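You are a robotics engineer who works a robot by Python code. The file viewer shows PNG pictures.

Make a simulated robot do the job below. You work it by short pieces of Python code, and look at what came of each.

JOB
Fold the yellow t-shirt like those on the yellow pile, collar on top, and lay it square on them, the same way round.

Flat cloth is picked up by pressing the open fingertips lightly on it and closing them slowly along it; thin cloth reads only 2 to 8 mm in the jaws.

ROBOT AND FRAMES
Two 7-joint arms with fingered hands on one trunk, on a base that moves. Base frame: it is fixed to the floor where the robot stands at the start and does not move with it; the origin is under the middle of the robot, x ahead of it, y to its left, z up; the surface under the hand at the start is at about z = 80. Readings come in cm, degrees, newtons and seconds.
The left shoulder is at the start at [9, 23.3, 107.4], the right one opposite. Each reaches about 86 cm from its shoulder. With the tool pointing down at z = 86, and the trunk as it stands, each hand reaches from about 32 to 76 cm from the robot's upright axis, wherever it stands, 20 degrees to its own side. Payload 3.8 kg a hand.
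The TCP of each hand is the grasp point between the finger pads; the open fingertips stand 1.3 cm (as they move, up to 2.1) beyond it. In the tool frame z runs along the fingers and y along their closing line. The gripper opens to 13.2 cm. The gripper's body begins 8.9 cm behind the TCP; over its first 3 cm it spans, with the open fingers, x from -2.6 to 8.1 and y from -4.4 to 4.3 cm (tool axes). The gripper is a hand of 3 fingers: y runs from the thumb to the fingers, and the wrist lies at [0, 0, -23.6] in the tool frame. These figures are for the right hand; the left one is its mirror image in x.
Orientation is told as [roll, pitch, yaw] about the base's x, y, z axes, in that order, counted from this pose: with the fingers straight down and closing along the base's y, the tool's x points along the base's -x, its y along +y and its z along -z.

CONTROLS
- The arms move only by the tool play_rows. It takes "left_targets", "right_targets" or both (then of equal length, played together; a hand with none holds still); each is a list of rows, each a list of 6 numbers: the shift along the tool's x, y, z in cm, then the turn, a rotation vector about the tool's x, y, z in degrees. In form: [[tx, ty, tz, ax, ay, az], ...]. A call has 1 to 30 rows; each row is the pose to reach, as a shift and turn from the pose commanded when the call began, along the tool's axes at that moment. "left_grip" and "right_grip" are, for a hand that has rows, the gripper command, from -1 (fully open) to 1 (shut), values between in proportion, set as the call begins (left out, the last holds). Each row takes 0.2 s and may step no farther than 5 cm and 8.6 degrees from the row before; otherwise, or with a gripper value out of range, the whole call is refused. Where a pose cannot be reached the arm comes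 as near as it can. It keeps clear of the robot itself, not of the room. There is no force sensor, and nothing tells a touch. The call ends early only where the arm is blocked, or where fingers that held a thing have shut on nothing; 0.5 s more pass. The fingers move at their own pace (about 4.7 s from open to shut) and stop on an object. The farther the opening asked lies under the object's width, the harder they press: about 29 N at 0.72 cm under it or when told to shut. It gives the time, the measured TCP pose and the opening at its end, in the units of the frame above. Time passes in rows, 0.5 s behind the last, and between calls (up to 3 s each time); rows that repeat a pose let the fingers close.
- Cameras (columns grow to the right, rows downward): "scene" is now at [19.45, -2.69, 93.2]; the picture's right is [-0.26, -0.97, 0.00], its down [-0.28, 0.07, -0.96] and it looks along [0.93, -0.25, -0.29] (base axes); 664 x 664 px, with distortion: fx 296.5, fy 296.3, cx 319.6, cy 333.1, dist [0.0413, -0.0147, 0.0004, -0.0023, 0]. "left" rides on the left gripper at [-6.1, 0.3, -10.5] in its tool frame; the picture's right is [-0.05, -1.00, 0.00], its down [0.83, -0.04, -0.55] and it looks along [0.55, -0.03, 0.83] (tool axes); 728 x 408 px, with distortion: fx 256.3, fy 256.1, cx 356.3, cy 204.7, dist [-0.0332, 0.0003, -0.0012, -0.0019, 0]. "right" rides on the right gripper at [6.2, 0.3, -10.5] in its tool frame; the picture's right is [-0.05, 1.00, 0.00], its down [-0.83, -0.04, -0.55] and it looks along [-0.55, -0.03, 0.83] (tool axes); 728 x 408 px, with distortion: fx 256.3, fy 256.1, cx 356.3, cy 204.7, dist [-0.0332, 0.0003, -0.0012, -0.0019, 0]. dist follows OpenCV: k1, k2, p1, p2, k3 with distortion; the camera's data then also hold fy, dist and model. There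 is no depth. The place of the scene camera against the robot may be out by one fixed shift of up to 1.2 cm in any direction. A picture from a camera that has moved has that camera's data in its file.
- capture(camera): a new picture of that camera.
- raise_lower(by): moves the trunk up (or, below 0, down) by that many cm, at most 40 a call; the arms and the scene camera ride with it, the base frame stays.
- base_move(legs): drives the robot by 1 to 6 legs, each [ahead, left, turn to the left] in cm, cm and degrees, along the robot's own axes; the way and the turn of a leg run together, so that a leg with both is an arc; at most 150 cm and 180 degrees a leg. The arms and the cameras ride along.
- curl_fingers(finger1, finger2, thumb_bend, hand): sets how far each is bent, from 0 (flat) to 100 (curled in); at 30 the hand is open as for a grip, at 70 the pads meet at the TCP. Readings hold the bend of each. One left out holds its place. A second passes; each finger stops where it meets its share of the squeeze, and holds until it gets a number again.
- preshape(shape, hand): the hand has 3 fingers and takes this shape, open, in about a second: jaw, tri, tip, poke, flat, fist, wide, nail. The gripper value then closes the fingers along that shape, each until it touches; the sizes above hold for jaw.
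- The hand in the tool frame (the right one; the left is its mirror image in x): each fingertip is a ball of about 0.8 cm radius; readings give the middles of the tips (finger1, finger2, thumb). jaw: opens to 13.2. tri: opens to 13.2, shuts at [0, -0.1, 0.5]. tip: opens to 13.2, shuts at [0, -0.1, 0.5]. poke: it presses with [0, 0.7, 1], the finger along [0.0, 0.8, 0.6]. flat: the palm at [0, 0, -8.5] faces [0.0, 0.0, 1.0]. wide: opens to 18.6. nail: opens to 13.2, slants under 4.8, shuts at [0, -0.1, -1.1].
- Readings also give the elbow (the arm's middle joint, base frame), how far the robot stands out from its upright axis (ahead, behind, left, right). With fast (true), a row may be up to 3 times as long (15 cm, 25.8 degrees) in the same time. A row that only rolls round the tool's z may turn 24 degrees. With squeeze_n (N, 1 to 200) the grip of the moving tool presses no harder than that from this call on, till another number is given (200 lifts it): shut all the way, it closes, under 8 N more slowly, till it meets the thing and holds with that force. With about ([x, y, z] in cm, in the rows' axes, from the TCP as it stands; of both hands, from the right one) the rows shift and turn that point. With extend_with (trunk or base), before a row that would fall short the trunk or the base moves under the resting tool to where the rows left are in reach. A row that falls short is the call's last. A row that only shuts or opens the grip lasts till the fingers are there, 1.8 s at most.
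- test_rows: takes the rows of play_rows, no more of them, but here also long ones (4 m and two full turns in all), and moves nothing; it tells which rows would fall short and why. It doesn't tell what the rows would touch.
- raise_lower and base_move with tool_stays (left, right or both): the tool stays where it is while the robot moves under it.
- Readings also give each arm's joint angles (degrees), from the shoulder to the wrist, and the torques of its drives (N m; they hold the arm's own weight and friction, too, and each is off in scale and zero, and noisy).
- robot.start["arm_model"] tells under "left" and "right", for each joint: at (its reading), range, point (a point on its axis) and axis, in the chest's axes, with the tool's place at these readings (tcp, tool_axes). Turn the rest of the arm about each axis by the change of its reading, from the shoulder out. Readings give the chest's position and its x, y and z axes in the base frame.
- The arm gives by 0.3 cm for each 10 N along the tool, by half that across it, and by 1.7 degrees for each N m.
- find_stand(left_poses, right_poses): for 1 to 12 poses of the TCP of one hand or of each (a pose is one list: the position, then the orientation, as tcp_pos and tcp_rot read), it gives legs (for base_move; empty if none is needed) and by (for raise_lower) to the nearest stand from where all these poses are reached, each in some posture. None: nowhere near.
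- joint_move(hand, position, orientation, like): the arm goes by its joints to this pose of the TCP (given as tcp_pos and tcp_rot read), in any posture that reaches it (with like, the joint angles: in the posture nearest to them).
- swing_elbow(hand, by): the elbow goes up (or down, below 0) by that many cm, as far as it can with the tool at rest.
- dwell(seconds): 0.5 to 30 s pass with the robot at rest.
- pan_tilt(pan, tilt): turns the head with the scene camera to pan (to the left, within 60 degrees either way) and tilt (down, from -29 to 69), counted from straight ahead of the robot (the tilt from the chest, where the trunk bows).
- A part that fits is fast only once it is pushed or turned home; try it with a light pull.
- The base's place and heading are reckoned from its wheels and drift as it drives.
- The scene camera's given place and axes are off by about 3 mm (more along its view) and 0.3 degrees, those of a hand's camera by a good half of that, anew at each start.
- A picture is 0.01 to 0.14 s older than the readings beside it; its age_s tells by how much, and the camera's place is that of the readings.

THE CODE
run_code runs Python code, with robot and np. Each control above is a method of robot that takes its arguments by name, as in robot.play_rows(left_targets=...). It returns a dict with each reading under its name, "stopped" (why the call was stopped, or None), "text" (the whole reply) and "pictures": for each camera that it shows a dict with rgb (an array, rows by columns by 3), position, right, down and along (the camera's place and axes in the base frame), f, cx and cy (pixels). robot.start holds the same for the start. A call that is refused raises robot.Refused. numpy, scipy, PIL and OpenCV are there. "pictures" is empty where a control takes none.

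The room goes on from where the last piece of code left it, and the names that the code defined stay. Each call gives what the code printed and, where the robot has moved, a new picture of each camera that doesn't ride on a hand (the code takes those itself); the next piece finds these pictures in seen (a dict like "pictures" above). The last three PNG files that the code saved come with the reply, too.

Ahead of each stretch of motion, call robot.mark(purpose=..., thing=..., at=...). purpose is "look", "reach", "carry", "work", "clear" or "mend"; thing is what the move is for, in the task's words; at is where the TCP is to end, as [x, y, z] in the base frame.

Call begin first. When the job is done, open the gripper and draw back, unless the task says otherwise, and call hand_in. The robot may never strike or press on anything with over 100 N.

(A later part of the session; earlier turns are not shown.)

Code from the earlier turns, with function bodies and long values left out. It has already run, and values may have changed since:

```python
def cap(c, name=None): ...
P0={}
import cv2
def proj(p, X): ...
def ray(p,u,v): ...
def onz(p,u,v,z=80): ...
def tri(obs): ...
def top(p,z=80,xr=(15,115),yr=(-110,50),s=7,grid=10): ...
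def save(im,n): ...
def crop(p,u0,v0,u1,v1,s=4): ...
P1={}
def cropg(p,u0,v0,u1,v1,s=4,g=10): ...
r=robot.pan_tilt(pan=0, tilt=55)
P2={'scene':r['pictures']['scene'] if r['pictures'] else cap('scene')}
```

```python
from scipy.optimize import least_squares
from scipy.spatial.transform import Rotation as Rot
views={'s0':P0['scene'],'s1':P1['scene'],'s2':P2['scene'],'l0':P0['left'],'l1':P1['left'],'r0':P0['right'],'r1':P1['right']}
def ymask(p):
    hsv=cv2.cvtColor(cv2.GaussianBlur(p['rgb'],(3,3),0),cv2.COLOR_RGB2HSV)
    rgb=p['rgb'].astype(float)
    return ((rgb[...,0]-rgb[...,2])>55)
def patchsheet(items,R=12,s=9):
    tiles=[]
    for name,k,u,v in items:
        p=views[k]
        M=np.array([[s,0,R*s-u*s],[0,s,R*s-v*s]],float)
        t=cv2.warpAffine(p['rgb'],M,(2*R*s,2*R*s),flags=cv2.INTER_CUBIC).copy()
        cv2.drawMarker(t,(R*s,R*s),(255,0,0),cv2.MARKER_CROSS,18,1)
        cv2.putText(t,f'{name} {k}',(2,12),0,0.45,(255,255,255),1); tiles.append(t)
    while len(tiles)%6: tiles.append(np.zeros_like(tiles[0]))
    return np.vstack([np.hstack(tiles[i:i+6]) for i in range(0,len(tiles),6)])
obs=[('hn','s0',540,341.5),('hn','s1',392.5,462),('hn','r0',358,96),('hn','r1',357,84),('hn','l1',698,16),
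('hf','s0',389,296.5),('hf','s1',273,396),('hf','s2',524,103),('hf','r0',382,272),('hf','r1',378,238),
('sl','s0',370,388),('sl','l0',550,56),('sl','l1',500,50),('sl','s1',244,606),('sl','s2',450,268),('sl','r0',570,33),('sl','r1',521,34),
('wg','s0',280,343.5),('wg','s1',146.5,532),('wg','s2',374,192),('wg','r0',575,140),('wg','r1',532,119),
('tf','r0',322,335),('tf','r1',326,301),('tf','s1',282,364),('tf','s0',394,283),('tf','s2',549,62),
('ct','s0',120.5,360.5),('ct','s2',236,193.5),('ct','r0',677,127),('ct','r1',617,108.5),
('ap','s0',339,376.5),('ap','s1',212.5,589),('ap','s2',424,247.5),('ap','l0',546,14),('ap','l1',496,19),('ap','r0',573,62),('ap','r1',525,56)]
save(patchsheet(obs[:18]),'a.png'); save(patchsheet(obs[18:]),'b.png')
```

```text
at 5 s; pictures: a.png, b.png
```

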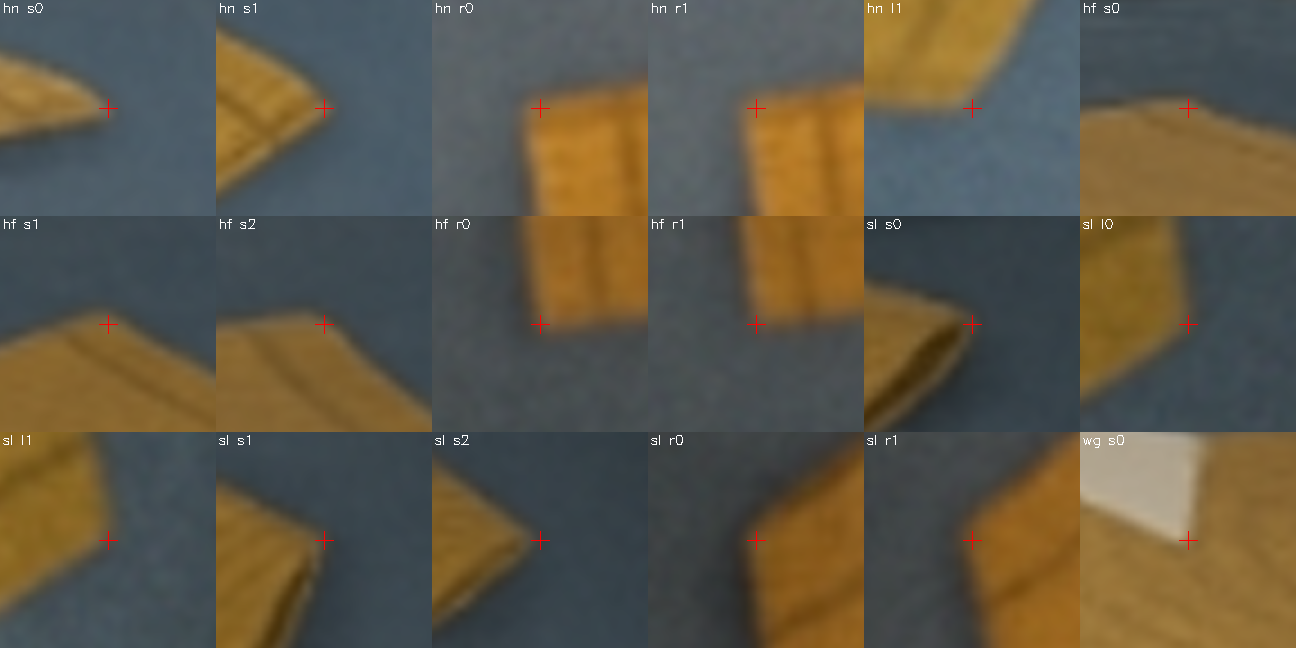

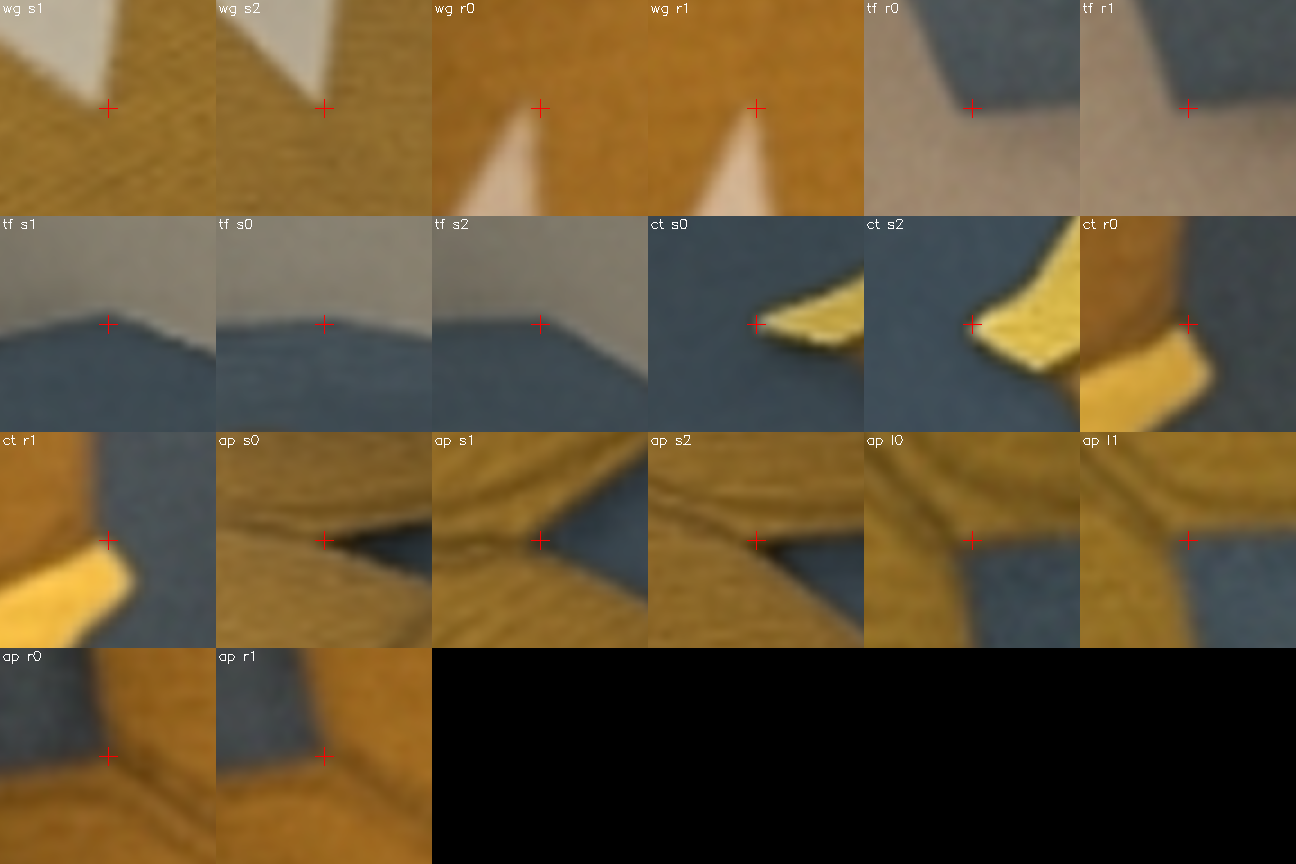

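```python
obs=[('hn','s0',540,341.5),('hn','s1',393,462),('hn','r0',356.3,95.3),('hn','r1',355.3,83.3),('hn','l1',698,16),
('hf','s0',388.5,295.5),('hf','s1',272.7,394.7),('hf','s2',523.5,101.7),('hf','r0',381.7,272.7),('hf','r1',377.5,238.4),
('sl','s0',370,388),('sl','l0',550,56),('sl','l1',500.3,49.5),('sl','s1',243.5,606),('sl','s2',448.8,268),('sl','r0',568.8,32.3),('sl','r1',519.6,32.5),
('wg','s0',280,344),('wg','s1',145.7,532.5),('wg','s2',373.8,192),('wg','r0',574.2,138.5),('wg','r1',531.3,117.8),
('tf','r0',320.7,335.7),('tf','r1',324.7,301.2),('tf','s1',282,363),('tf','s0',394,282.5),('tf','s2',549.5,61.2),
('ct','s0',120.5,360.5),('ct','s2',235.7,193.7),('ct','r0',680,133),('ct','r1',620,113),
('ap','s0',339,376.5),('ap','s1',212,589),('ap','s2',424,247.7),('ap','l0',545,14.7),('ap','l1',494,18.5),('ap','r0',573,62),('ap','r1',525,56)]
names=sorted({o[0] for o in obs})
def corr(p,kind,x):
    q=dict(p); B=np.stack([p['right'],p['down'],p['along']],1)
    i={'s':0,'l':6,'r':12}[kind]
    q['position']=p['position']+B@x[i:i+3]+(x[18:21] if kind=='s' else 0)
    B2=B@Rot.from_rotvec(np.radians(x[i+3:i+6])).as_matrix()
    q['right'],q['down'],q['along']=B2.T
    return q
def res(x):
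    out=[]
    cs={k:corr(views[k],k[0],x) for k in views}
    for n,k,u,v in obs:
        j=21+3*names.index(n)
        out+=list((proj(cs[k],x[j:j+3])-[u,v])/0.6)
    out+=list(x[0:3]/0.3)+list(x[3:6]/0.3)+list(x[6:9]/0.3)+list(x[9:12]/0.25)+list(x[12:15]/0.3)+list(x[15:18]/0.25)+list(x[18:21]/0.7)
    return np.array(out)
x0=np.zeros(21+3*len(names))
for i,n in enumerate(names): x0[21+3*i:24+3*i]=tri([(views[k],u,v) for m,k,u,v in obs if m==n])[0]
s=least_squares(res,x0); CAL=s.x[:21].copy()
np.set_printoptions(precision=2,suppress=True,linewidth=160)
print(CAL.reshape(-1,3)); print(np.sqrt(np.mean(s.fun[:2*len(obs)]**2))*0.6)
TH=np.radians(5.65); U=np.array([np.cos(TH),np.sin(TH),0]); V=np.array([-np.sin(TH),np.cos(TH),0]); Z=np.array([0,0,1.])
RT=np.stack([U,V,Z],1)
def T(X): return np.asarray(X)@RT
def W(X): return np.asarray(X,float)@RT.T
for i,n in enumerate(names): print(n,s.x[21+3*i:24+3*i],T(s.x[21+3*i:24+3*i]))
def C(p,kind): return corr(p,kind,CAL)
def topT(p,z=80.5,ur=(20,100),vr=(-60,20),s=12,grid=5):
    us=ur[1]-(np.arange(int((ur[1]-ur[0])*s)))/s; vs=vr[1]-(np.arange(int((vr[1]-vr[0])*s)))/s
    Ug,Vg=np.meshgrid(us,vs,indexing='ij')
    uv=proj(p,W(np.stack([Ug,Vg,np.full_like(Ug,z)],-1))).astype(np.float32)
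    im=cv2.remap(p['rgb'],uv[...,0],uv[...,1],cv2.INTER_CUBIC).copy()
    if grid:
        ov=im.copy()
        A=range(int(np.ceil(ur[0]/grid))*grid,int(ur[1])+1,grid); B=range(int(np.ceil(vr[0]/grid))*grid,int(vr[1])+1,grid)
        for x in A: r=int((ur[1]-x)*s); cv2.line(ov,(0,r),(im.shape[1],r),(255,255,255),1)
        for y in B: c=int((vr[1]-y)*s); cv2.line(ov,(c,0),(c,im.shape[0]),(255,255,255),1)
        im=cv2.addWeighted(ov,0.25,im,0.75,0)
        for x in A: r=int((ur[1]-x)*s);cv2.putText(im,str(x),(2,r-2),0,0.4,(255,255,255),1)
        for y in B: c=int((vr[1]-y)*s);cv2.putText(im,str(y),(c+2,12),0,0.4,(255,255,255),1)
    return im
save(topT(C(P2['scene'],'s'),z=80.7),'a.png')
save(topT(C(P1['right'],'r'),z=80.7),'b.png')
save(np.hstack([topT(C(P1['scene'],'s'),z=86.3,ur=(35,75),vr=(-95,-62),s=18),topT(C(P1['right'],'r'),z=86.3,ur=(35,75),vr=(-95,-62),s=18)]),'c.png')
```

```text
[[-0.19 -0.11 -0.09]
 [-0.27  0.25  0.09]
 [ 0.19 -0.07 -0.04]
 [-0.03 -0.1  -0.25]
 [ 0.1  -0.13 -0.12]
 [-0.08  0.27 -0.29]
 [ 0.41  0.4  -0.2 ]]
0.36208810423274634
ap [ 45.34 -10.94  80.35] [ 44.04 -15.35  80.35]
ct [55.59 11.03 80.45] [56.4   5.5  80.45]
hf [ 83.96 -36.37  80.88] [ 79.97 -44.46  80.88]
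hn [ 48.48 -39.96  80.47] [ 44.31 -44.54  80.47]
sl [ 41.95 -12.8   80.54] [ 40.49 -16.87  80.54]
tf [109.62 -52.61  80.22] [103.91 -63.15  80.22]
wg [55.95 -6.61 80.58] [ 55.03 -12.09  80.58]
at 5 s; pictures: a.png, b.png, c.png
```

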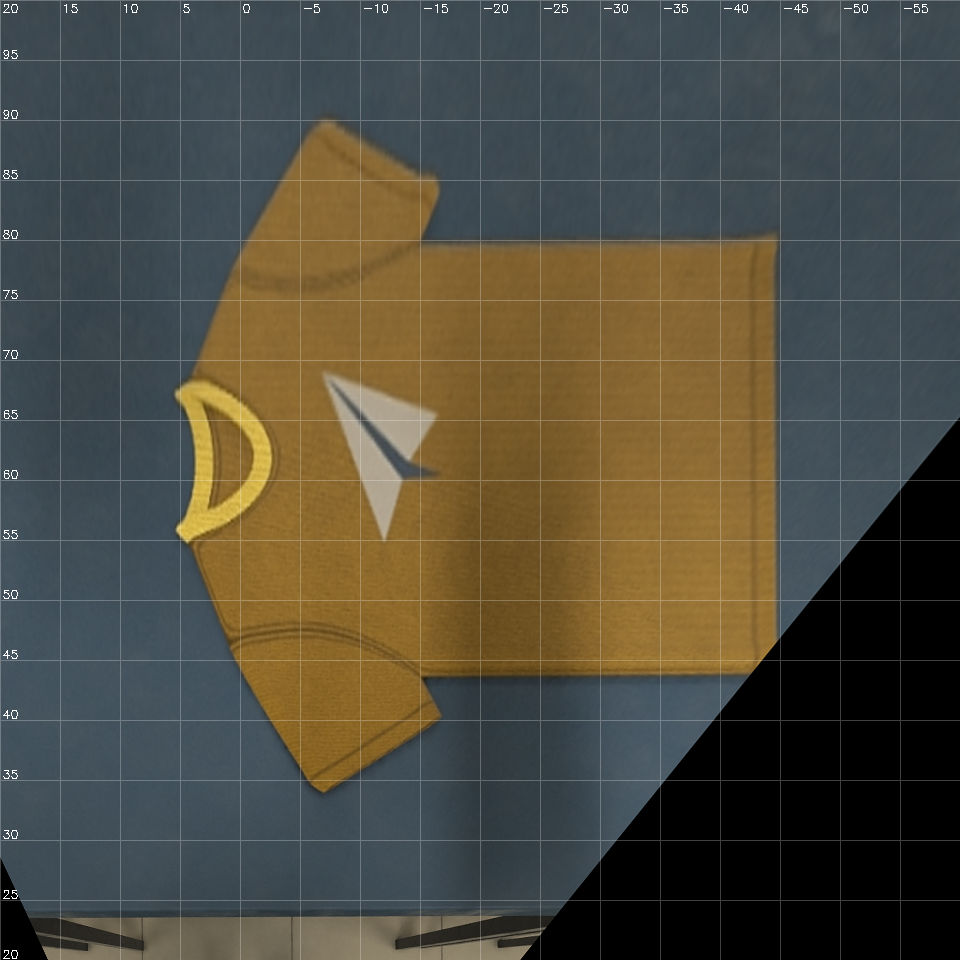

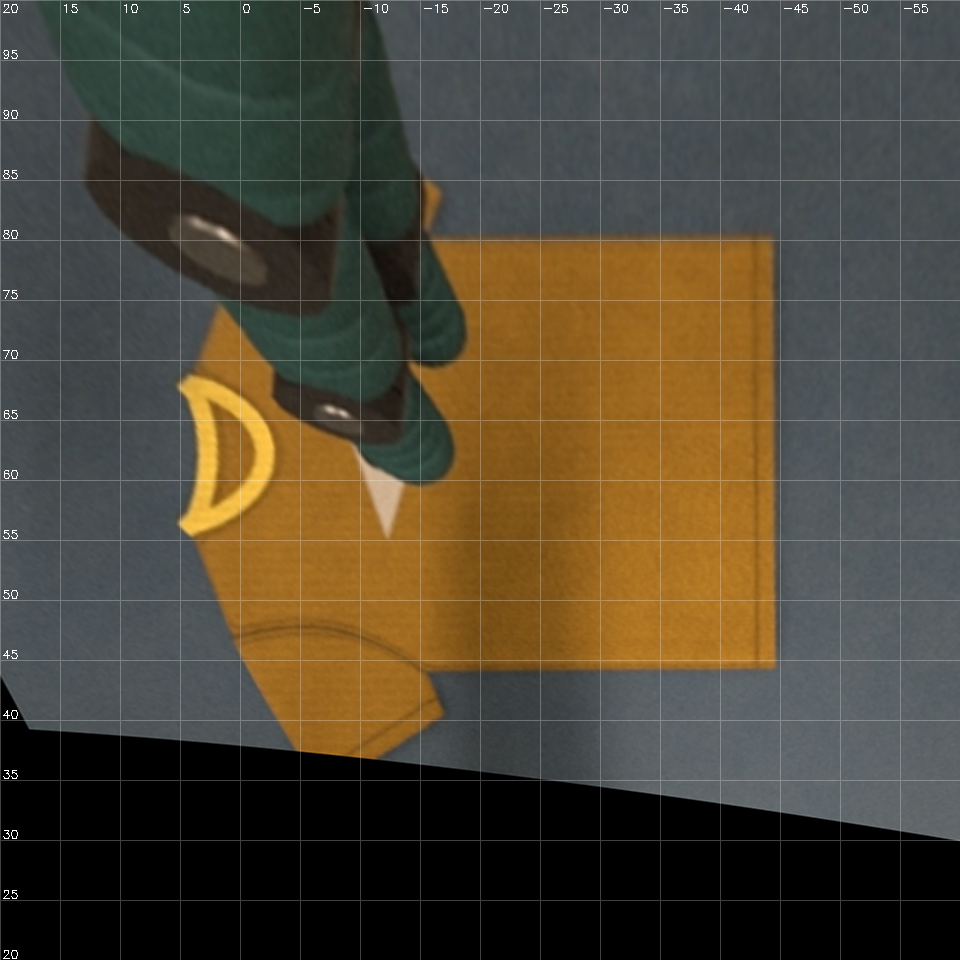

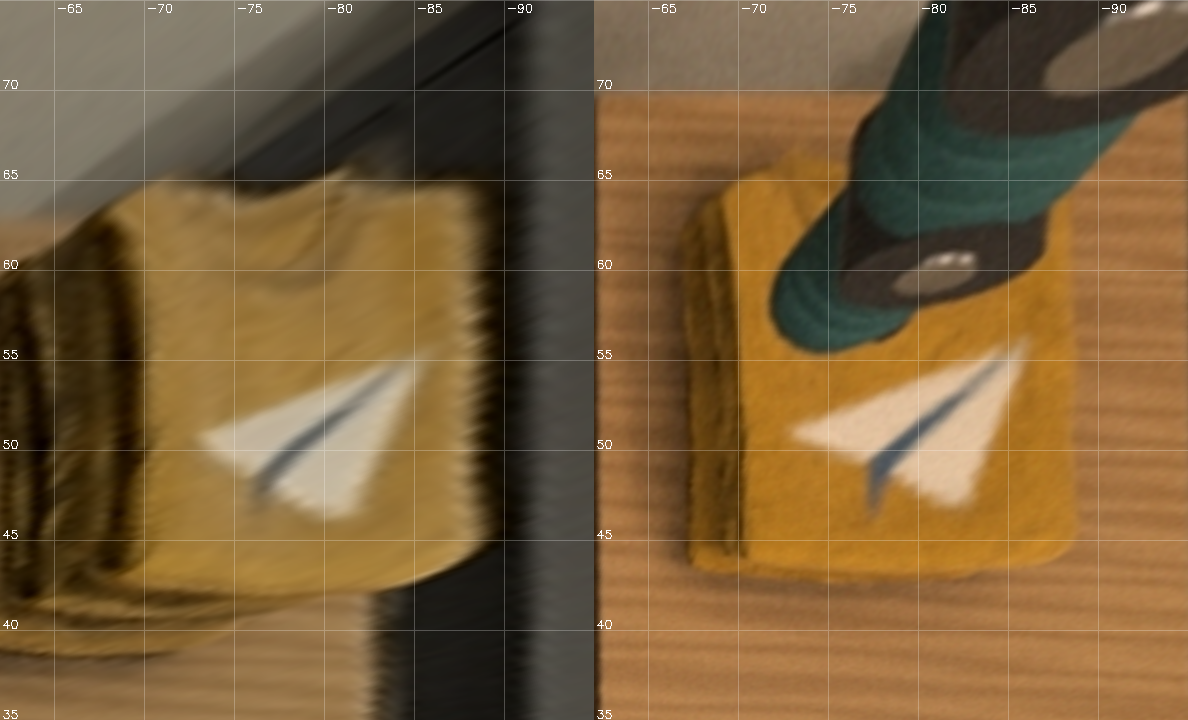

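```python
R0=np.diag([-1.,1,-1])
def rpy2R(r): return Rot.from_euler('xyz',r,degrees=True).as_matrix()@R0
def R2rpy(R): return Rot.from_matrix(R@R0).as_euler('xyz',degrees=True)
def RotT(yaw,tilt=0,side=0):
    # yaw about z in table axes; tilt>0: fingers point away from the robot (+u); side>0: fingers point to +v
    return RT@Rot.from_euler('x',side,degrees=True).as_matrix()@Rot.from_euler('y',-tilt,degrees=True).as_matrix()@Rot.from_euler('z',yaw,degrees=True).as_matrix()@R0
AM=robot.start['arm_model']
def fk(h,q):
    m=AM[h]; R=np.eye(3); t=np.zeros(3); pts=[]
    for i in range(7):
        a=np.array(m['axis'][i]); p=np.array(m['point'][i])
        pts.append(R@p+t)
        Ri=Rot.from_rotvec(a/np.linalg.norm(a)*np.radians(q[i]-m['at'][i])).as_matrix()
        t=t+R@(p-Ri@p); R=R@Ri
    return R@np.array(m['tcp'])+t, R@np.array(m['tool_axes']).T, pts
ST=r
def chest(st): return np.array(st['chest position']), np.array(st['chest axes']).T
cp,cR=chest(ST)
for h in ['left','right']:
    p,R,_=fk(h,ST[h+'_joint angles']); print(cp+cR@p, R2rpy(cR@R), ST[h+'_tcp_pos'], ST[h+'_tcp_rot'])
def ik(h,p,R,cp,cR,q0):
    lo,hi=np.array(AM[h]['range']).T
    pc=cR.T@(p-cp); Rc=cR.T@R
    def f(q):
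        a,B,_=fk(h,q)
        return np.r_[a-pc,Rot.from_matrix(Rc.T@B).as_rotvec()*20,(q-q0)*0.002]
    s=least_squares(f,np.clip(q0,lo+3.1,hi-3.1),bounds=(lo+3,hi-3))
    return s.x,np.linalg.norm(s.fun[:6])
def chest_at(u,v,st):
    c,R=chest(st); x,y,hd=st['robot x, y, heading']
    Rb=Rot.from_euler('z',hd,degrees=True).as_matrix()
    loc=c-np.array([x,y,0]); 
    return W([u,v,0])+RT@loc, RT@R
for bu in [9,11,13]:
    cp,cR=chest_at(bu,-21,ST)
    for h,v in [('left',0.8),('right',-42.5)]:
        q=np.array(ST[h+'_joint angles'],float)
        for (u,z,t) in [(71.4,90,0),(71.4,81.5,0),(72,100,25),(74,123,55),(55,108,45),(40,88,30),(35,82.5,25),(35,82.5,0)]:
            q,e=ik(h,W([u,v,z]),RotT(90,t),cp,cR,q)
            print(bu,h,u,z,t,round(e,2),q.round(0))
```

```text
[ 36.26   7.14 111.49] [ 0.05 -0.06 -0.4 ] [36.25, 7.14, 111.53] [0.0, 0.0, -0.4]
[ 47.85 -40.15 119.17] [ 0.05  0.27 -0.46] [47.88, -40.14, 119.18] [0.0, 0.2, -0.4]
9 left 71.4 90 0 0.0 [ 87.  35. -72.  42. -92.  85.  24.]
9 left 71.4 81.5 0 0.0 [ 81.  28. -73.  30. -93.  77.  18.]
9 left 72 100 25 0.0 [  85.   55.  -66.   83. -108.   76.   47.]
9 left 74 123 55 0.0 [  96.   65.  -58.   95. -121.   74.   54.]
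9 left 55 108 45 0.0 [  83.   81.  -60.  139. -122.   81.   82.]
9 left 40 88 30 4.68 [  19.   38.  -21.  141. -150.  112.   49.]
9 left 35 82.5 25 4.71 [   5.   30.  -21.  141. -161.  109.   40.]
9 left 35 82.5 0 0.0 [  23.   48.  -30.  139. -126.  112.   64.]
9 right 71.4 90 0 0.01 [  74.   18.   -7.   41.   24. -104. -169.]
9 right 71.4 81.5 0 0.0 [  73.   18.  -19.   29.   34.  -90. -169.]
9 right 72 100 25 0.0 [  64.   28.  -12.   82.   30. -105. -155.]
9 right 74 123 55 0.0 [  75.   33.   -8.   94.   25. -102. -154.]
9 right 55 108 45 0.0 [  53.   51.  -18.  138.   45. -112. -121.]
9 right 40 88 30 4.67 [  21.   39.  -24.  141.   30. -112. -128.]
9 right 35 82.5 25 4.43 [  -3.    4.  -14.  141.   -6. -112. -169.]
9 right 35 82.5 0 0.0 [  24.   48.  -32.  139.   54. -112. -114.]
11 left 71.4 90 0 0.0 [ 85.  41. -71.  53. -93.  85.  30.]
11 left 71.4 81.5 0 0.0 [ 79.  35. -73.  45. -95.  77.  26.]
11 left 72 100 25 0.0 [  84.   58.  -65.   89. -108.   77.   50.]
11 left 74 123 55 0.0 [  96.   67.  -57.  100. -121.   76.   57.]
11 left 55 108 45 0.2 [  52.   54.  -17.  141. -132.  112.   62.]
11 left 40 88 30 6.1 [  21.   41.  -23.  141. -145.  112.   53.]
11 left 35 82.5 25 5.99 [   4.   30.  -22.  141. -161.  111.   40.]
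11 left 35 82.5 0 0.39 [  21.   49.  -31.  141. -126.  112.   66.]
11 right 71.4 90 0 0.01 [  68.   16.   -1.   52.   19. -111. -169.]
11 right 71.4 81.5 0 0.0 [  65.   15.   -6.   44.   21.  -98. -169.]
11 right 72 100 25 0.0 [  60.   20.   -2.   88.   19. -112. -162.]
11 right 74 123 55 0.0 [  73.   25.    1.   99.   16. -108. -161.]
11 right 55 108 45 0.21 [  54.   54.  -19.  141.   48. -112. -116.]
11 right 40 88 30 6.09 [  23.   42.  -26.  141.   35. -112. -124.]
11 right 35 82.5 25 5.66 [  -5.    2.  -17.  141.  -11. -112. -169.]
11 right 35 82.5 0 0.38 [  22.   49.  -33.  141.   54. -112. -113.]
13 left 71.4 90 0 0.0 [ 83.  45. -71.  62. -93.  85.  35.]
13 left 71.4 81.5 0 0.0 [ 77.  39. -73.  56. -96.  77.  32.]
13 left 72 100 25 0.0 [  83.   60.  -64.   94. -109.   78.   53.]
13 left 74 123 55 0.0 [  95.   69.  -55.  105. -120.   78.   59.]
13 left 55 108 45 1.59 [  55.   57.  -18.  141. -125.  112.   66.]
13 left 40 88 30 7.48 [  22.   43.  -24.  141. -141.  112.   56.]
13 left 35 82.5 25 7.23 [   3.   29.  -23.  141. -161.  112.   40.]
13 left 35 82.5 0 1.59 [  20.   49.  -32.  141. -125.  112.   67.]
13 right 71.4 90 0 0.01 [  65.   23.  -14.   62.   34. -112. -160.]
13 right 71.4 81.5 0 0.0 [  60.   20.  -16.   55.   32. -101. -162.]
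13 right 72 100 25 0.0 [  58.   27.  -10.   93.   29. -112. -153.]
13 right 74 123 55 0.0 [  73.   32.   -5.  104.   25. -109. -153.]
13 right 55 108 45 1.6 [  56.   57.  -20.  141.   55. -112. -113.]
13 right 40 88 30 7.47 [  24.   44.  -28.  141.   39. -112. -120.]
13 right 35 82.5 25 6.81 [  -8.    1.  -21.  141.  -18. -111. -169.]
13 right 35 82.5 0 1.59 [  22.   49.  -34.  141.   55. -112. -112.]
at 5 s; pictures: none, as the robot has not moved
```

```python
def go_base(u,v,hd=5.65,**k):
    global ST
    x,y,h=ST['robot x, y, heading']; d=W([u,v,0])[:2]-[x,y]; dh=hd-h
    a=np.radians(h+dh/2); c,s_=np.cos(a),np.sin(a)
    leg=[float(c*d[0]+s_*d[1]),float(-s_*d[0]+c*d[1]),float(dh)]
    ST=robot.base_move(legs=[leg],**k); 
    x,y,h=ST['robot x, y, heading']; print('base',T([x,y,0])[:2],h,ST['stopped'])
    return ST
robot.mark(purpose="reach", thing="yellow t-shirt", at=[float(a) for a in W([71.4,-42.5,81.5])])
go_base(9,-21)
print(ST['text'])
P3={c:cap(c) for c in ['scene','left','right']}
save(topT(C(P3['scene'],'s'),z=80.6),'a.png')
```

```text
base [  8.67 -20.96] 5.5 None
time_s: 7.3
left_tcp_pos: [46.07, -9.64, 111.52]
left_tcp_rot: [0.0, -0.1, 5.1]
left_opening: 13.19
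left_shape: jaw
left_bend: [30.0, 30.0, 30.0]
left_fingertips: [[-1.24, 7.41, 0.5], [1.14, 7.38, 0.5], [-0.01, -7.49, 0.41]]
left_joint angles: [100.8, 48.5, -56.5, 110.4, -72.5, 104.5, -3.1]
left_joint torques: [14.72, 5.08, 7.11, -0.91, -0.17, -0.07, 0.0]
left_elbow: [39.18, 18.2, 126.78]
right_tcp_pos: [62.22, -55.46, 119.24]
right_tcp_rot: [0.0, 0.2, 5.2]
right_opening: 13.19
right_shape: jaw
right_bend: [30.0, 30.0, 30.0]
right_fingertips: [[1.25, 7.45, 0.49], [-1.21, 7.39, 0.45], [-0.02, -7.52, 0.4]]
right_joint angles: [117.7, 9.3, 89.3, 73.6, -100.6, -114.2, -152.3]
right_joint torques: [16.21, 1.65, -5.82, 0.66, 0.0, 0.11, 0.03]
right_elbow: [45.3, -34.5, 130.21]
trunk travel left (down, up): [-47.8, 0.3]
robot x, y, heading: [10.69, -20.0, 5.5]
stands out: [53.0, 28.0, 42.0, 48.0]
chest position: [9.22, -20.29, 118.09]
chest axes: [[0.9858, 0.0958, -0.1378], [-0.0968, 0.9953, -0.0004], [0.1371, 0.0138, 0.9905]]
head pan, tilt: [0.0, 55.0]
at 7 s; pictures: scene, left.png, right.png, a.png
```

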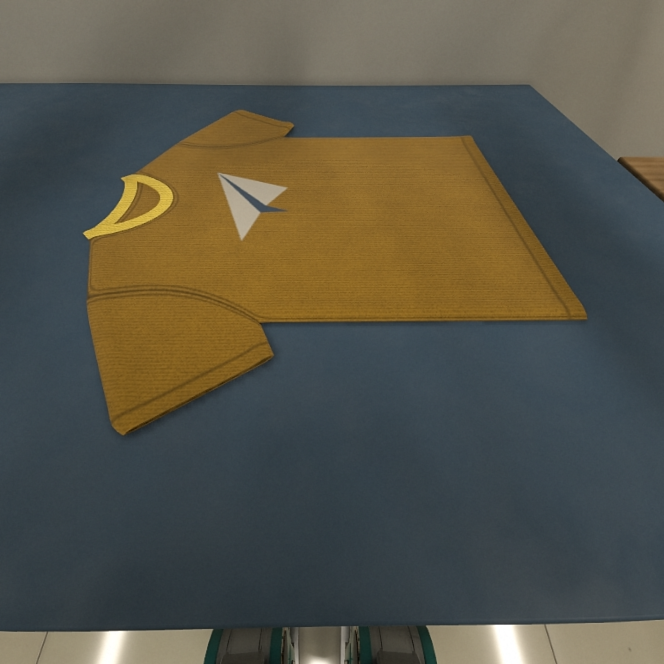

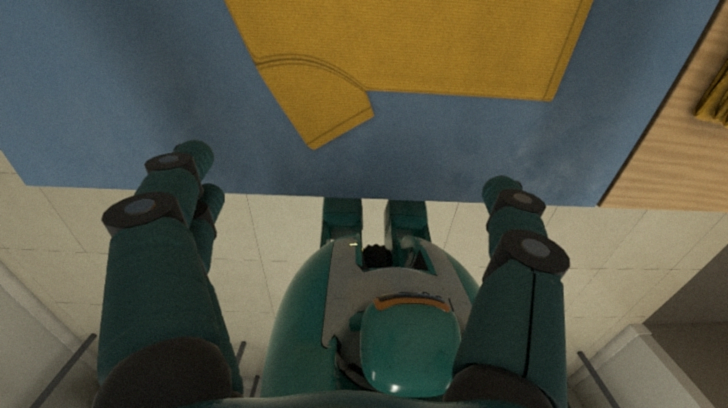

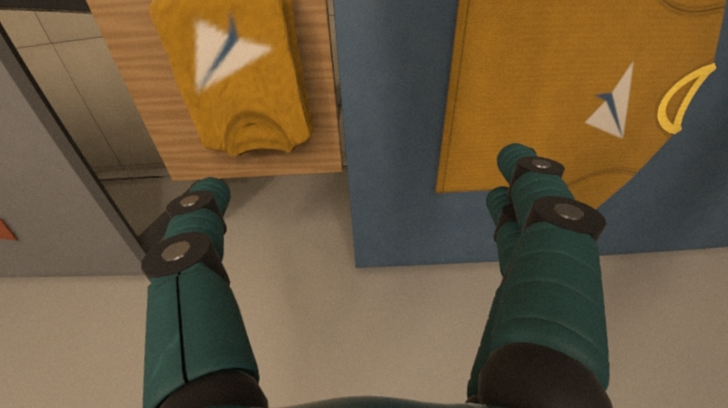

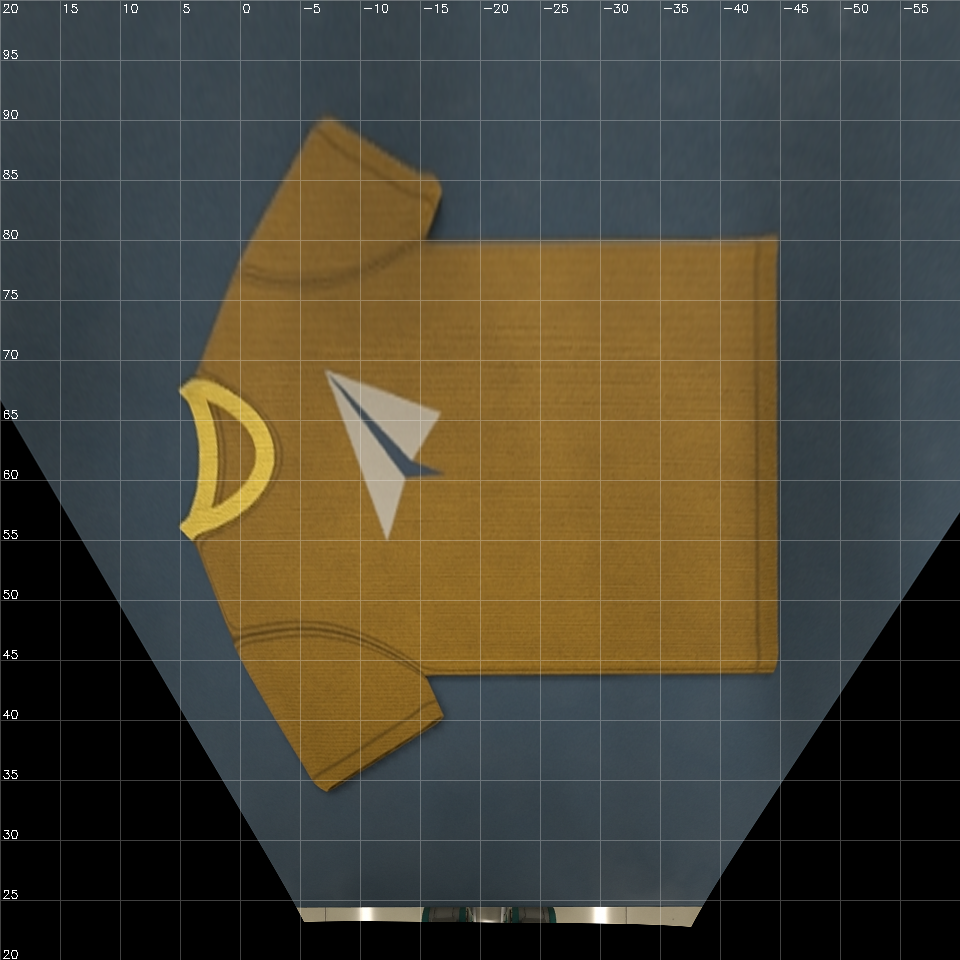

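```python
save(np.hstack([topT(C(P3['right'],'r'),z=86.3,ur=(38,72),vr=(-95,-62),s=18),topT(C(P1['right'],'r'),z=86.3,ur=(38,72),vr=(-95,-62),s=18)]),'a.png')
save(crop(P3['right'],140,0,340,180,5),'b.png')
from scipy.spatial.transform import Slerp
from scipy.interpolate import CubicSpline, PchipInterpolator
CMD={}
def sync(st=None):
    st=st or ST
    for h in ['left','right']: CMD[h]=(np.array(st[h+'_tcp_pos'],float),rpy2R(st[h+'_tcp_rot']))
sync()
def rows_of(h,poses):
    p0,Rc=CMD[h]
    return [[float(a) for a in np.r_[Rc.T@(p-p0),np.degrees(Rot.from_matrix(Rc.T@R).as_rotvec())]] for p,R in poses]
def ang_of(h):
    # current (yaw,tilt,side) in table axes
    M=RT.T@CMD[h][1]@R0
    a=Rot.from_matrix(M).as_euler('XYZ',degrees=True)
    return [a[2],-a[1],a[0]]
def cur(h): return list(T(CMD[h][0]))+ang_of(h)
def path(h,wps,n,ease=True,lin=False,tt=None):
    # wps: [u,v,z,yaw,tilt,side] in table axes; starts from the commanded pose
    A=np.array([cur(h)]+[list(w)+[0]*(6-len(w)) for w in wps],float)
    if tt is None:
        d=np.linalg.norm(np.diff(A[:,:3],axis=0),axis=1); da=np.linalg.norm(np.diff(A[:,3:],axis=0),axis=1)*0.55
        t=np.r_[0,np.cumsum(np.maximum(np.maximum(d,da),1e-3))]
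    else: t=np.r_[0,tt]
    t=t/t[-1]
    s=np.arange(1,n+1)/n
    if ease:
        e=0.2; s=np.where(s<e,s*s/(2*e),np.where(s>1-e,1-e-(1-s)**2/(2*e),s-e/2))/(1-e)
    B=np.stack([np.interp(s,t,A[:,i]) for i in range(6)],1) if (lin or len(A)<3) else PchipInterpolator(t,A)(s)
    return [(W(b[:3]),RotT(*b[3:])) for b in B]
def steps(h,poses):
    P=[CMD[h]]+poses
    return max(np.linalg.norm(a[0]-b[0]) for a,b in zip(P,P[1:])),max(np.degrees(Rot.from_matrix(a[1].T@b[1]).magnitude()) for a,b in zip(P,P[1:]))
def status(st=None):
    st=st or ST
    for h in ['left','right']:
        print(h,'pos',T(st[h+'_tcp_pos']),'err',T(np.array(st[h+'_tcp_pos'])-CMD[h][0]),'rot',st[h+'_tcp_rot'],'open',st[h+'_opening'],'tips',st[h+'_fingertips'],'bend',st[h+'_bend'])
        print('   q',st[h+'_joint angles'],'tau',st[h+'_joint torques'])
    print('t',st['time_s'],'stopped',st['stopped'],'chest',st['chest position'])
def play(L=None,R=None,lg=None,rg=None,test=False,quiet=False,**k):
    global ST
    a=dict(k)
    if L is not None: a['left_targets']=rows_of('left',L)
    if R is not None: a['right_targets']=rows_of('right',R)
    if test:
        print([steps(h,P) for h,P in (('left',L),('right',R)) if P is not None])
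        r=robot.test_rows(**a); print(r['text']); return r
    if lg is not None: a['left_grip']=lg
    if rg is not None: a['right_grip']=rg
    ST=robot.play_rows(**a)
    if L is not None: CMD['left']=L[-1]
    if R is not None: CMD['right']=R[-1]
    if not quiet or ST['stopped']: status()
    if ST['stopped']: print(ST['text']); sync()
    return ST
def mark(purpose,thing,uvz): robot.mark(purpose=purpose,thing=thing,at=[round(float(a),1) for a in W(uvz)])
def grip_for(o): return float(np.clip(1-2*o/13.2,-1,1))
print(cur('left'),cur('right'))
L=path('left',[[71.3,0.6,85,90,0]],16); R=path('right',[[71.3,-42.4,85,90,0]],16)
play(L,R,test=True)
L2=L+[(W([71.3,0.6,81.3]),RotT(90))]; R2=R+[(W([71.3,-42.4,81.3]),RotT(90))]
for (u,z,t) in [(72,100,25),(74,123,55),(58,110,35),(44,92,15),(37,82.5,0)]:
    L2.append((W([u,0.6,z]),RotT(90,t))); R2.append((W([u,-42.4,z]),RotT(90,t)))
r=play(L2,R2,test=True)
```

```text
[np.float64(44.89711453758778), np.float64(-14.128821826278491), np.float64(111.52), np.float64(-0.5500008376475091), np.float64(0.0999953926922212), np.float64(-0.0009599173208421618)] [np.float64(56.45761422168079), np.float64(-61.31621153003393), np.float64(119.24), np.float64(-0.45000274145795555), np.float64(-0.19999383150390931), np.float64(0.0015707865572064752)]
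[(np.float64(3.1419083132235333), np.float64(7.074223094220116)), (np.float64(3.26866734987662), np.float64(7.0664236199414825))]
right hand would fall short: row 9, 10, 11, 12, 13, 14, 15, 16 (row 9: joint 3, 7 at its end (1 is at the shoulder); short by 2.1 cm and 5.0 degrees; another posture of the arm reaches the last pose; with extend_with the robot looks for a place from which the rows are in reach)
left fingertips at the last pose, as now bent (base frame): [[63.4, 8.0, 84.5], [63.7, 5.7, 84.5], [78.4, 8.3, 84.6]]
right fingertips at the last pose, as now bent (base frame): [[67.9, -37.1, 84.5], [67.7, -34.7, 84.5], [82.6, -34.5, 84.6]]
[(np.float64(23.08679276123039), np.float64(30.000000000000004)), (np.float64(23.08679276123039), np.float64(30.000000000000004))]
right hand would fall short: row 9, 10, 11, 12, 13, 14, 15, 16, 17, 18, 19, 20, 21, 22 (row 9: joint 3, 7 at its end (1 is at the shoulder); short by 2.1 cm and 5.0 degrees; another posture of the arm reaches the last pose; with extend_with the robot looks for a place from which the rows are in reach)
left fingertips at the last pose, as now bent (base frame): [[29.3, 4.7, 82.0], [29.5, 2.3, 82.0], [44.2, 4.9, 82.1]]
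right fingertips at the last pose, as now bent (base frame): [[33.8, -40.5, 82.0], [33.6, -38.1, 82.0], [48.5, -37.8, 82.1]]
at 7 s; pictures: scene, a.png, b.png
```

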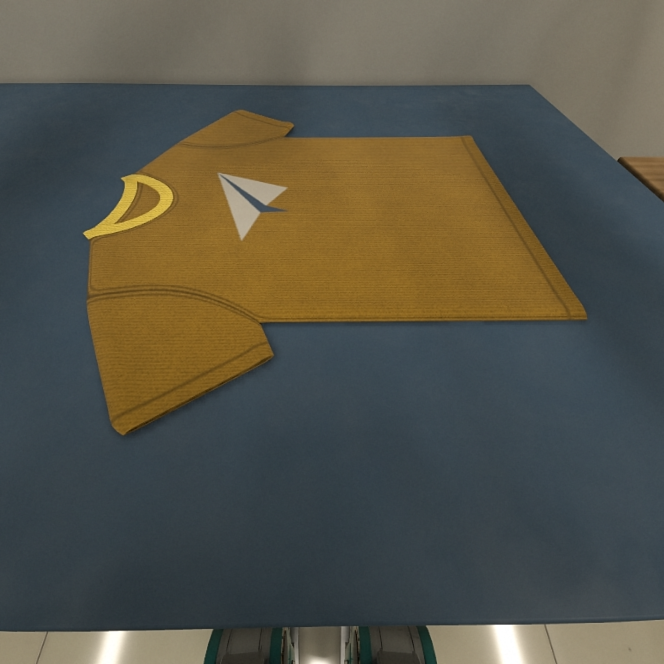

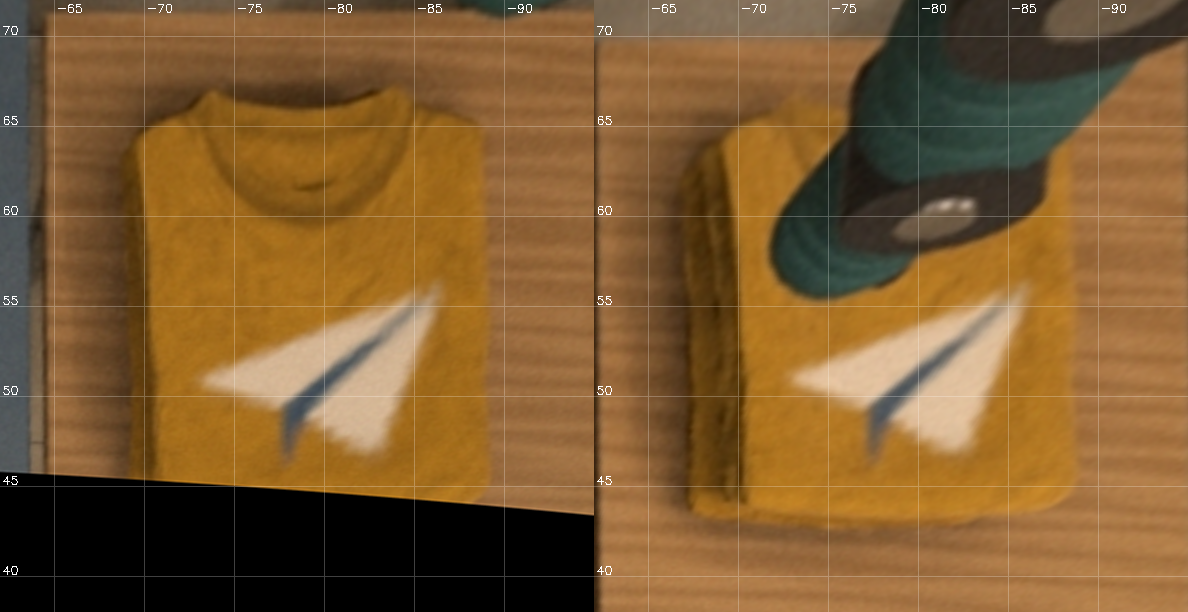

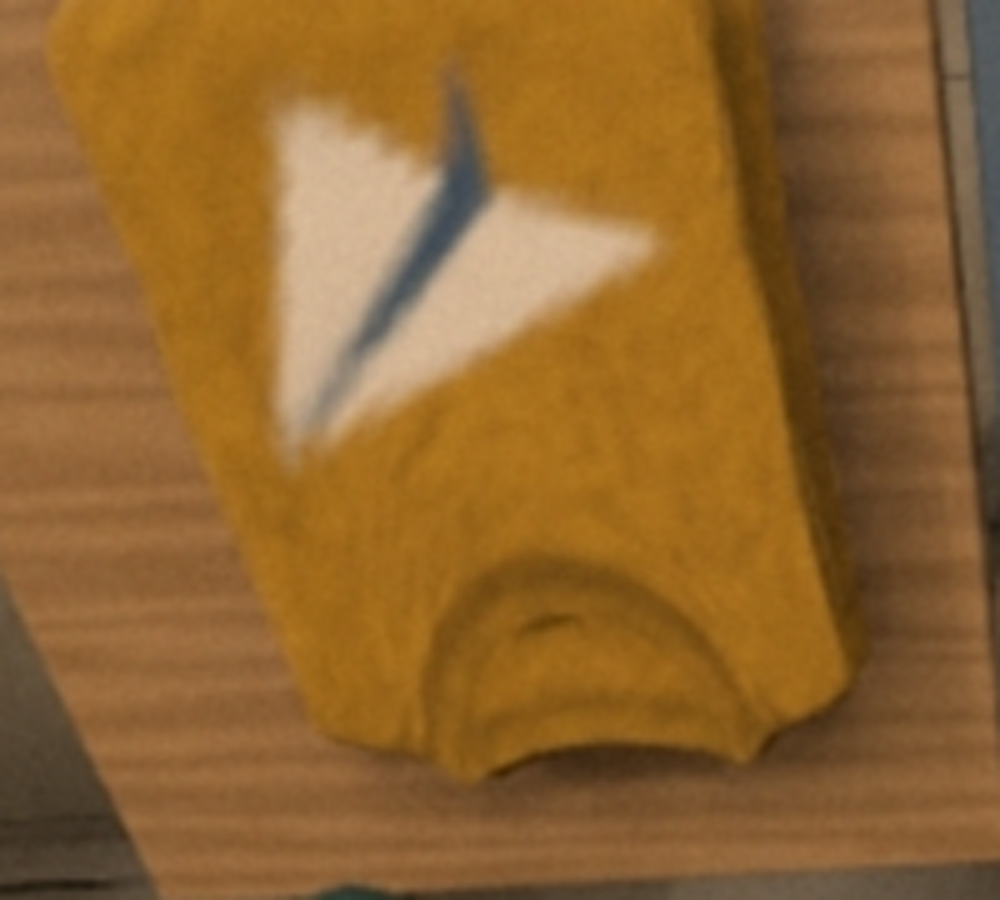

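```python
L=path('left',[[71.3,0.6,85,90,0]],16); R=path('right',[[71.3,-42.4,85,-90,0]],16)
L2=L+[(W([71.3,0.6,81.3]),RotT(90))]; R2=R+[(W([71.3,-42.4,81.3]),RotT(-90))]
for (u,z,t) in [(72,100,25),(74,123,55),(58,110,35),(44,92,15),(37,82.5,0)]:
    L2.append((W([u,0.6,z]),RotT(90,t))); R2.append((W([u,-42.4,z]),RotT(-90,t)))
r=play(L2,R2,test=True)
print({k:v for k,v in r.items() if k not in('text','pictures')})
```

```text
[(np.float64(23.08679276123039), np.float64(30.000000000000004)), (np.float64(23.08679276123039), np.float64(30.000000000000004))]
right hand would fall short: row 21, 22 (row 21: joint 2, 3 at its end (1 is at the shoulder); short by 17.2 cm and 16.0 degrees; another posture of the arm reaches the last pose; with extend_with the robot looks for a place from which the rows are in reach)
left fingertips at the last pose, as now bent (base frame): [[29.3, 4.7, 82.0], [29.5, 2.3, 82.0], [44.2, 4.9, 82.1]]
right fingertips at the last pose, as now bent (base frame): [[48.3, -36.6, 82.0], [48.5, -39.0, 82.0], [33.6, -39.3, 82.1]]
{'stopped': None, 'right hand would fall short': 'row 21, 22 (row 21: joint 2, 3 at its end (1 is at the shoulder); short by 17.2 cm and 16.0 degrees; another posture of the arm reaches the last pose; with extend_with the robot looks for a place from which the rows are in reach)', 'left fingertips at the last pose, as now bent (base frame)': [[29.3, 4.7, 82.0], [29.5, 2.3, 82.0], [44.2, 4.9, 82.1]], 'right fingertips at the last pose, as now bent (base frame)': [[48.3, -36.6, 82.0], [48.5, -39.0, 82.0], [33.6, -39.3, 82.1]]}
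at 7 s; pictures: scene
```

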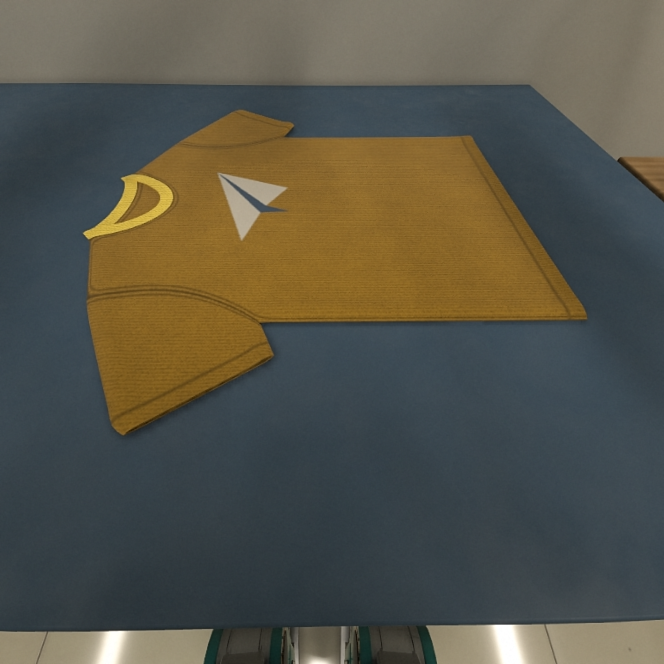

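```python
cp,cR=chest(ST)
q0=np.array(ST['right_joint angles'])
for nm,yaw,seed in [('sym',90,[87,45,-65,50,-92,90,30]),('flip',-90,[87,45,-65,50,88,-90,30])]:
    q,e=ik('right',W([69,-43,93]),RotT(yaw),cp,cR,np.array(seed,float)); print(nm,q,e)
    for s_ in np.linspace(0,1,9):
        p,Rr,pts=fk('right',q0+(q-q0)*s_); print('  ',T(cp+cR@p),T(cR@Rr[:,2]),T(cp+cR@pts[3]))
```

```text
sym [ 85.73  41.58 -67.47  55.17 -94.26  89.27  30.49] 0.00014155033280218763
   [ 56.43 -61.3  119.29] [-0.  0. -1.] [ 41.58 -38.68 130.28]
   [ 57.36 -76.03 131.72] [ 0.14 -0.66 -0.74] [ 42.15 -41.05 129.63]
   [ 56.17 -80.03 151.54] [ 0.14 -0.99 -0.08] [ 42.57 -43.16 128.73]
   [ 57.13 -69.5  169.38] [ 0.15 -0.77  0.62] [ 42.89 -45.08 127.53]
   [ 63.17 -49.06 175.15] [ 0.29 -0.15  0.94] [ 43.14 -46.91 125.99]
   [ 72.67 -29.32 163.91] [0.53 0.48 0.7 ] [ 43.25 -48.78 124.12]
   [ 79.91 -20.57 139.24] [0.66 0.75 0.01] [ 43.14 -50.8  121.97]
   [ 79.11 -26.64 111.73] [ 0.49  0.52 -0.7 ] [ 42.72 -53.05 119.62]
   [ 69. -43.  93.] [-0. -0. -1.] [ 41.86 -55.56 117.23]
flip [ 85.74  41.57 -67.47  55.15  85.75 -89.28  30.48] 0.0001407540172003294
   [ 56.43 -61.3  119.29] [-0.  0. -1.] [ 41.58 -38.68 130.28]
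   [ 62.1  -64.98 127.41] [ 0.34 -0.19 -0.92] [ 42.14 -41.05 129.63]
   [ 66.91 -64.42 135.99] [ 0.6  -0.33 -0.73] [ 42.57 -43.16 128.73]
   [ 71.42 -59.26 141.43] [ 0.75 -0.34 -0.56] [ 42.89 -45.08 127.53]
   [ 75.72 -51.41 140.84] [ 0.82 -0.25 -0.51] [ 43.14 -46.91 125.99]
   [ 78.84 -44.03 133.38] [ 0.79 -0.14 -0.6 ] [ 43.25 -48.78 124.12]
   [ 79.24 -39.79 120.71] [ 0.63 -0.06 -0.77] [ 43.14 -50.79 121.97]
   [ 75.87 -39.7  106.15] [ 0.35 -0.03 -0.94] [ 42.72 -53.04 119.62]
   [ 69. -43.  93.] [-0. -0. -1.] [ 41.86 -55.55 117.23]
at 7 s; pictures: none, as the robot has not moved
```

```python
mark("reach","yellow t-shirt (hem, on the far fold line)",[71.3,-42.4,81.5])
try:
    ST=robot.joint_move(hand='right',position=[float(a) for a in W([69,-43,96])],orientation=[float(a) for a in R2rpy(RotT(-90))],like=[87,42,-67,57,86,-92,30])
    sync(); status()
except robot.Refused as e: print('refused',e)
L=path('left',[[71.3,0.6,85,90,0]],16); R=path('right',[[71.3,-42.4,85,-90,0]],16)
L2=L+[(W([71.3,0.6,81.3]),RotT(90))]; R2=R+[(W([71.3,-42.4,81.3]),RotT(-90))]
for (u,z,t) in [(72,100,25),(74,123,55),(58,110,35),(44,92,15),(37,82.5,0)]:
    L2.append((W([u,0.6,z]),RotT(90,t))); R2.append((W([u,-42.4,z]),RotT(-90,t)))
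r=play(L2,R2,test=True)
p=cap('right')
```

```text
left pos [ 44.97 -14.19 111.52] err [0. 0. 0.] rot [0.0, 0.0, 5.1] open 13.19 tips [[-1.24, 7.41, 0.5], [1.14, 7.38, 0.5], [-0.01, -7.49, 0.41]] bend [30.0, 30.0, 30.0]
   q [100.8, 48.5, -56.5, 110.4, -72.4, 104.5, -3.1] tau [15.81, 5.1, 7.09, -0.96, -0.12, 0.01, 0.01]
right pos [ 69.02 -43.02  96.03] err [0. 0. 0.] rot [-0.1, 0.1, -84.5] open 13.19 tips [[1.25, 7.45, 0.49], [-1.21, 7.39, 0.45], [-0.02, -7.52, 0.4]] bend [30.0, 30.0, 30.0]
   q [86.7, 41.8, -62.7, 55.5, 83.6, -94.0, 30.7] tau [19.75, 3.75, 5.85, 1.35, 0.0, 0.07, 0.04]
t 13.5 stopped None chest [9.31, -20.39, 118.08]
[(np.float64(23.08679276123039), np.float64(30.000000000000004)), (np.float64(23.08679276123039), np.float64(30.000000000000004))]
every row is in reach
left fingertips at the last pose, as now bent (base frame): [[29.3, 4.7, 82.0], [29.5, 2.3, 82.0], [44.2, 5.0, 82.1]]
right fingertips at the last pose, as now bent (base frame): [[48.2, -36.7, 81.9], [48.5, -39.1, 81.9], [33.5, -39.4, 82.0]]
at 14 s; pictures: scene, right.png
```

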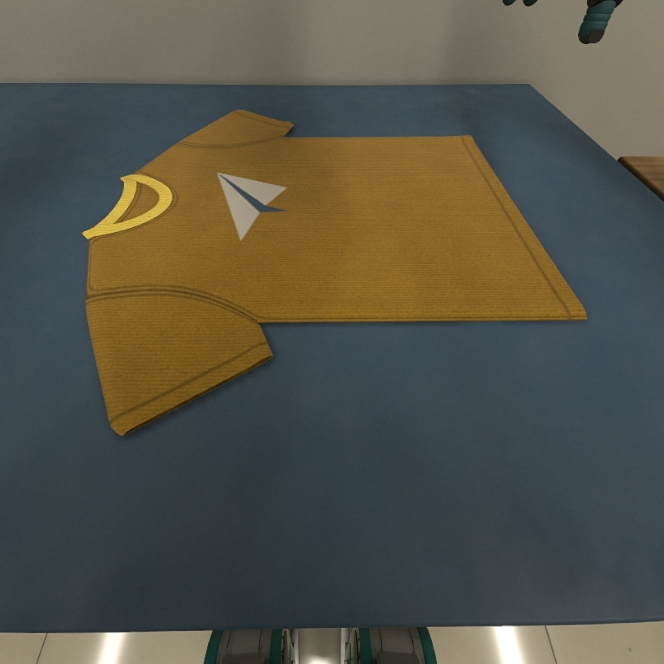

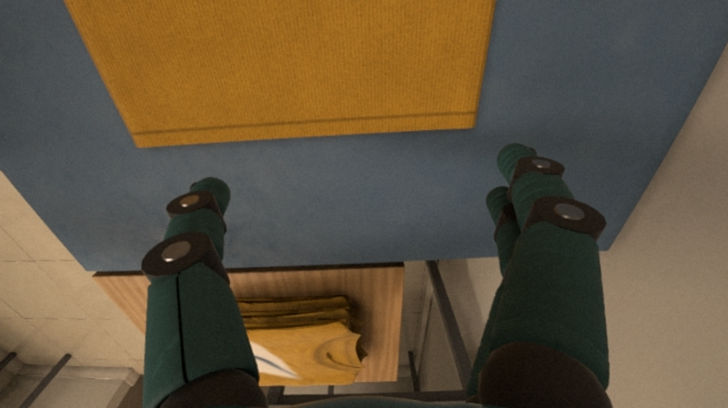

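```python
P4={'right':p}
mark("reach","yellow t-shirt (shoulder and hem, on the far fold line)",[71.3,0.5,81.5])
L=path('left',[[71.3,0.5,84.5,90,0]],16); R=path('right',[[71.3,-42.5,84.5,-90,0]],16)
play(L,R,lg=grip_for(4.6),rg=grip_for(4.6))
P5={c:cap(c) for c in ['scene','left','right']}
save(np.hstack([topT(C(P5['left'],'l'),z=80.6,ur=(55,85),vr=(-15,12),s=22),topT(C(P5['right'],'r'),z=80.6,ur=(55,85),vr=(-55,-28),s=22)]),'a.png')
```

```text
left pos [71.28  0.55 84.52] err [-0.02  0.05  0.02] rot [0.1, 0.2, 95.6] open 4.62 tips [[-1.19, 3.16, 0.54], [1.19, 3.14, 0.49], [0.03, -3.18, 0.45]] bend [56.0, 56.0, 56.0]
   q [83.3, 30.8, -73.9, 34.8, -91.9, 79.7, 20.1] tau [20.39, 7.2, 4.72, 0.65, -0.11, -0.04, 0.03]
right pos [ 71.34 -42.49  84.46] err [ 0.04  0.01 -0.04] rot [-0.1, 0.1, -84.3] open 4.56 tips [[1.16, 3.06, 0.48], [-1.19, 3.04, 0.49], [-0.04, -3.2, 0.49]] bend [56.0, 56.0, 56.0]
   q [81.2, 28.4, -64.0, 33.1, 78.7, -82.7, 19.4] tau [20.05, 4.07, 3.96, 1.46, -0.03, 0.16, 0.04]
t 17.3 stopped None chest [9.25, -20.35, 118.14]
at 17 s; pictures: scene, left.png, right.png, a.png
```

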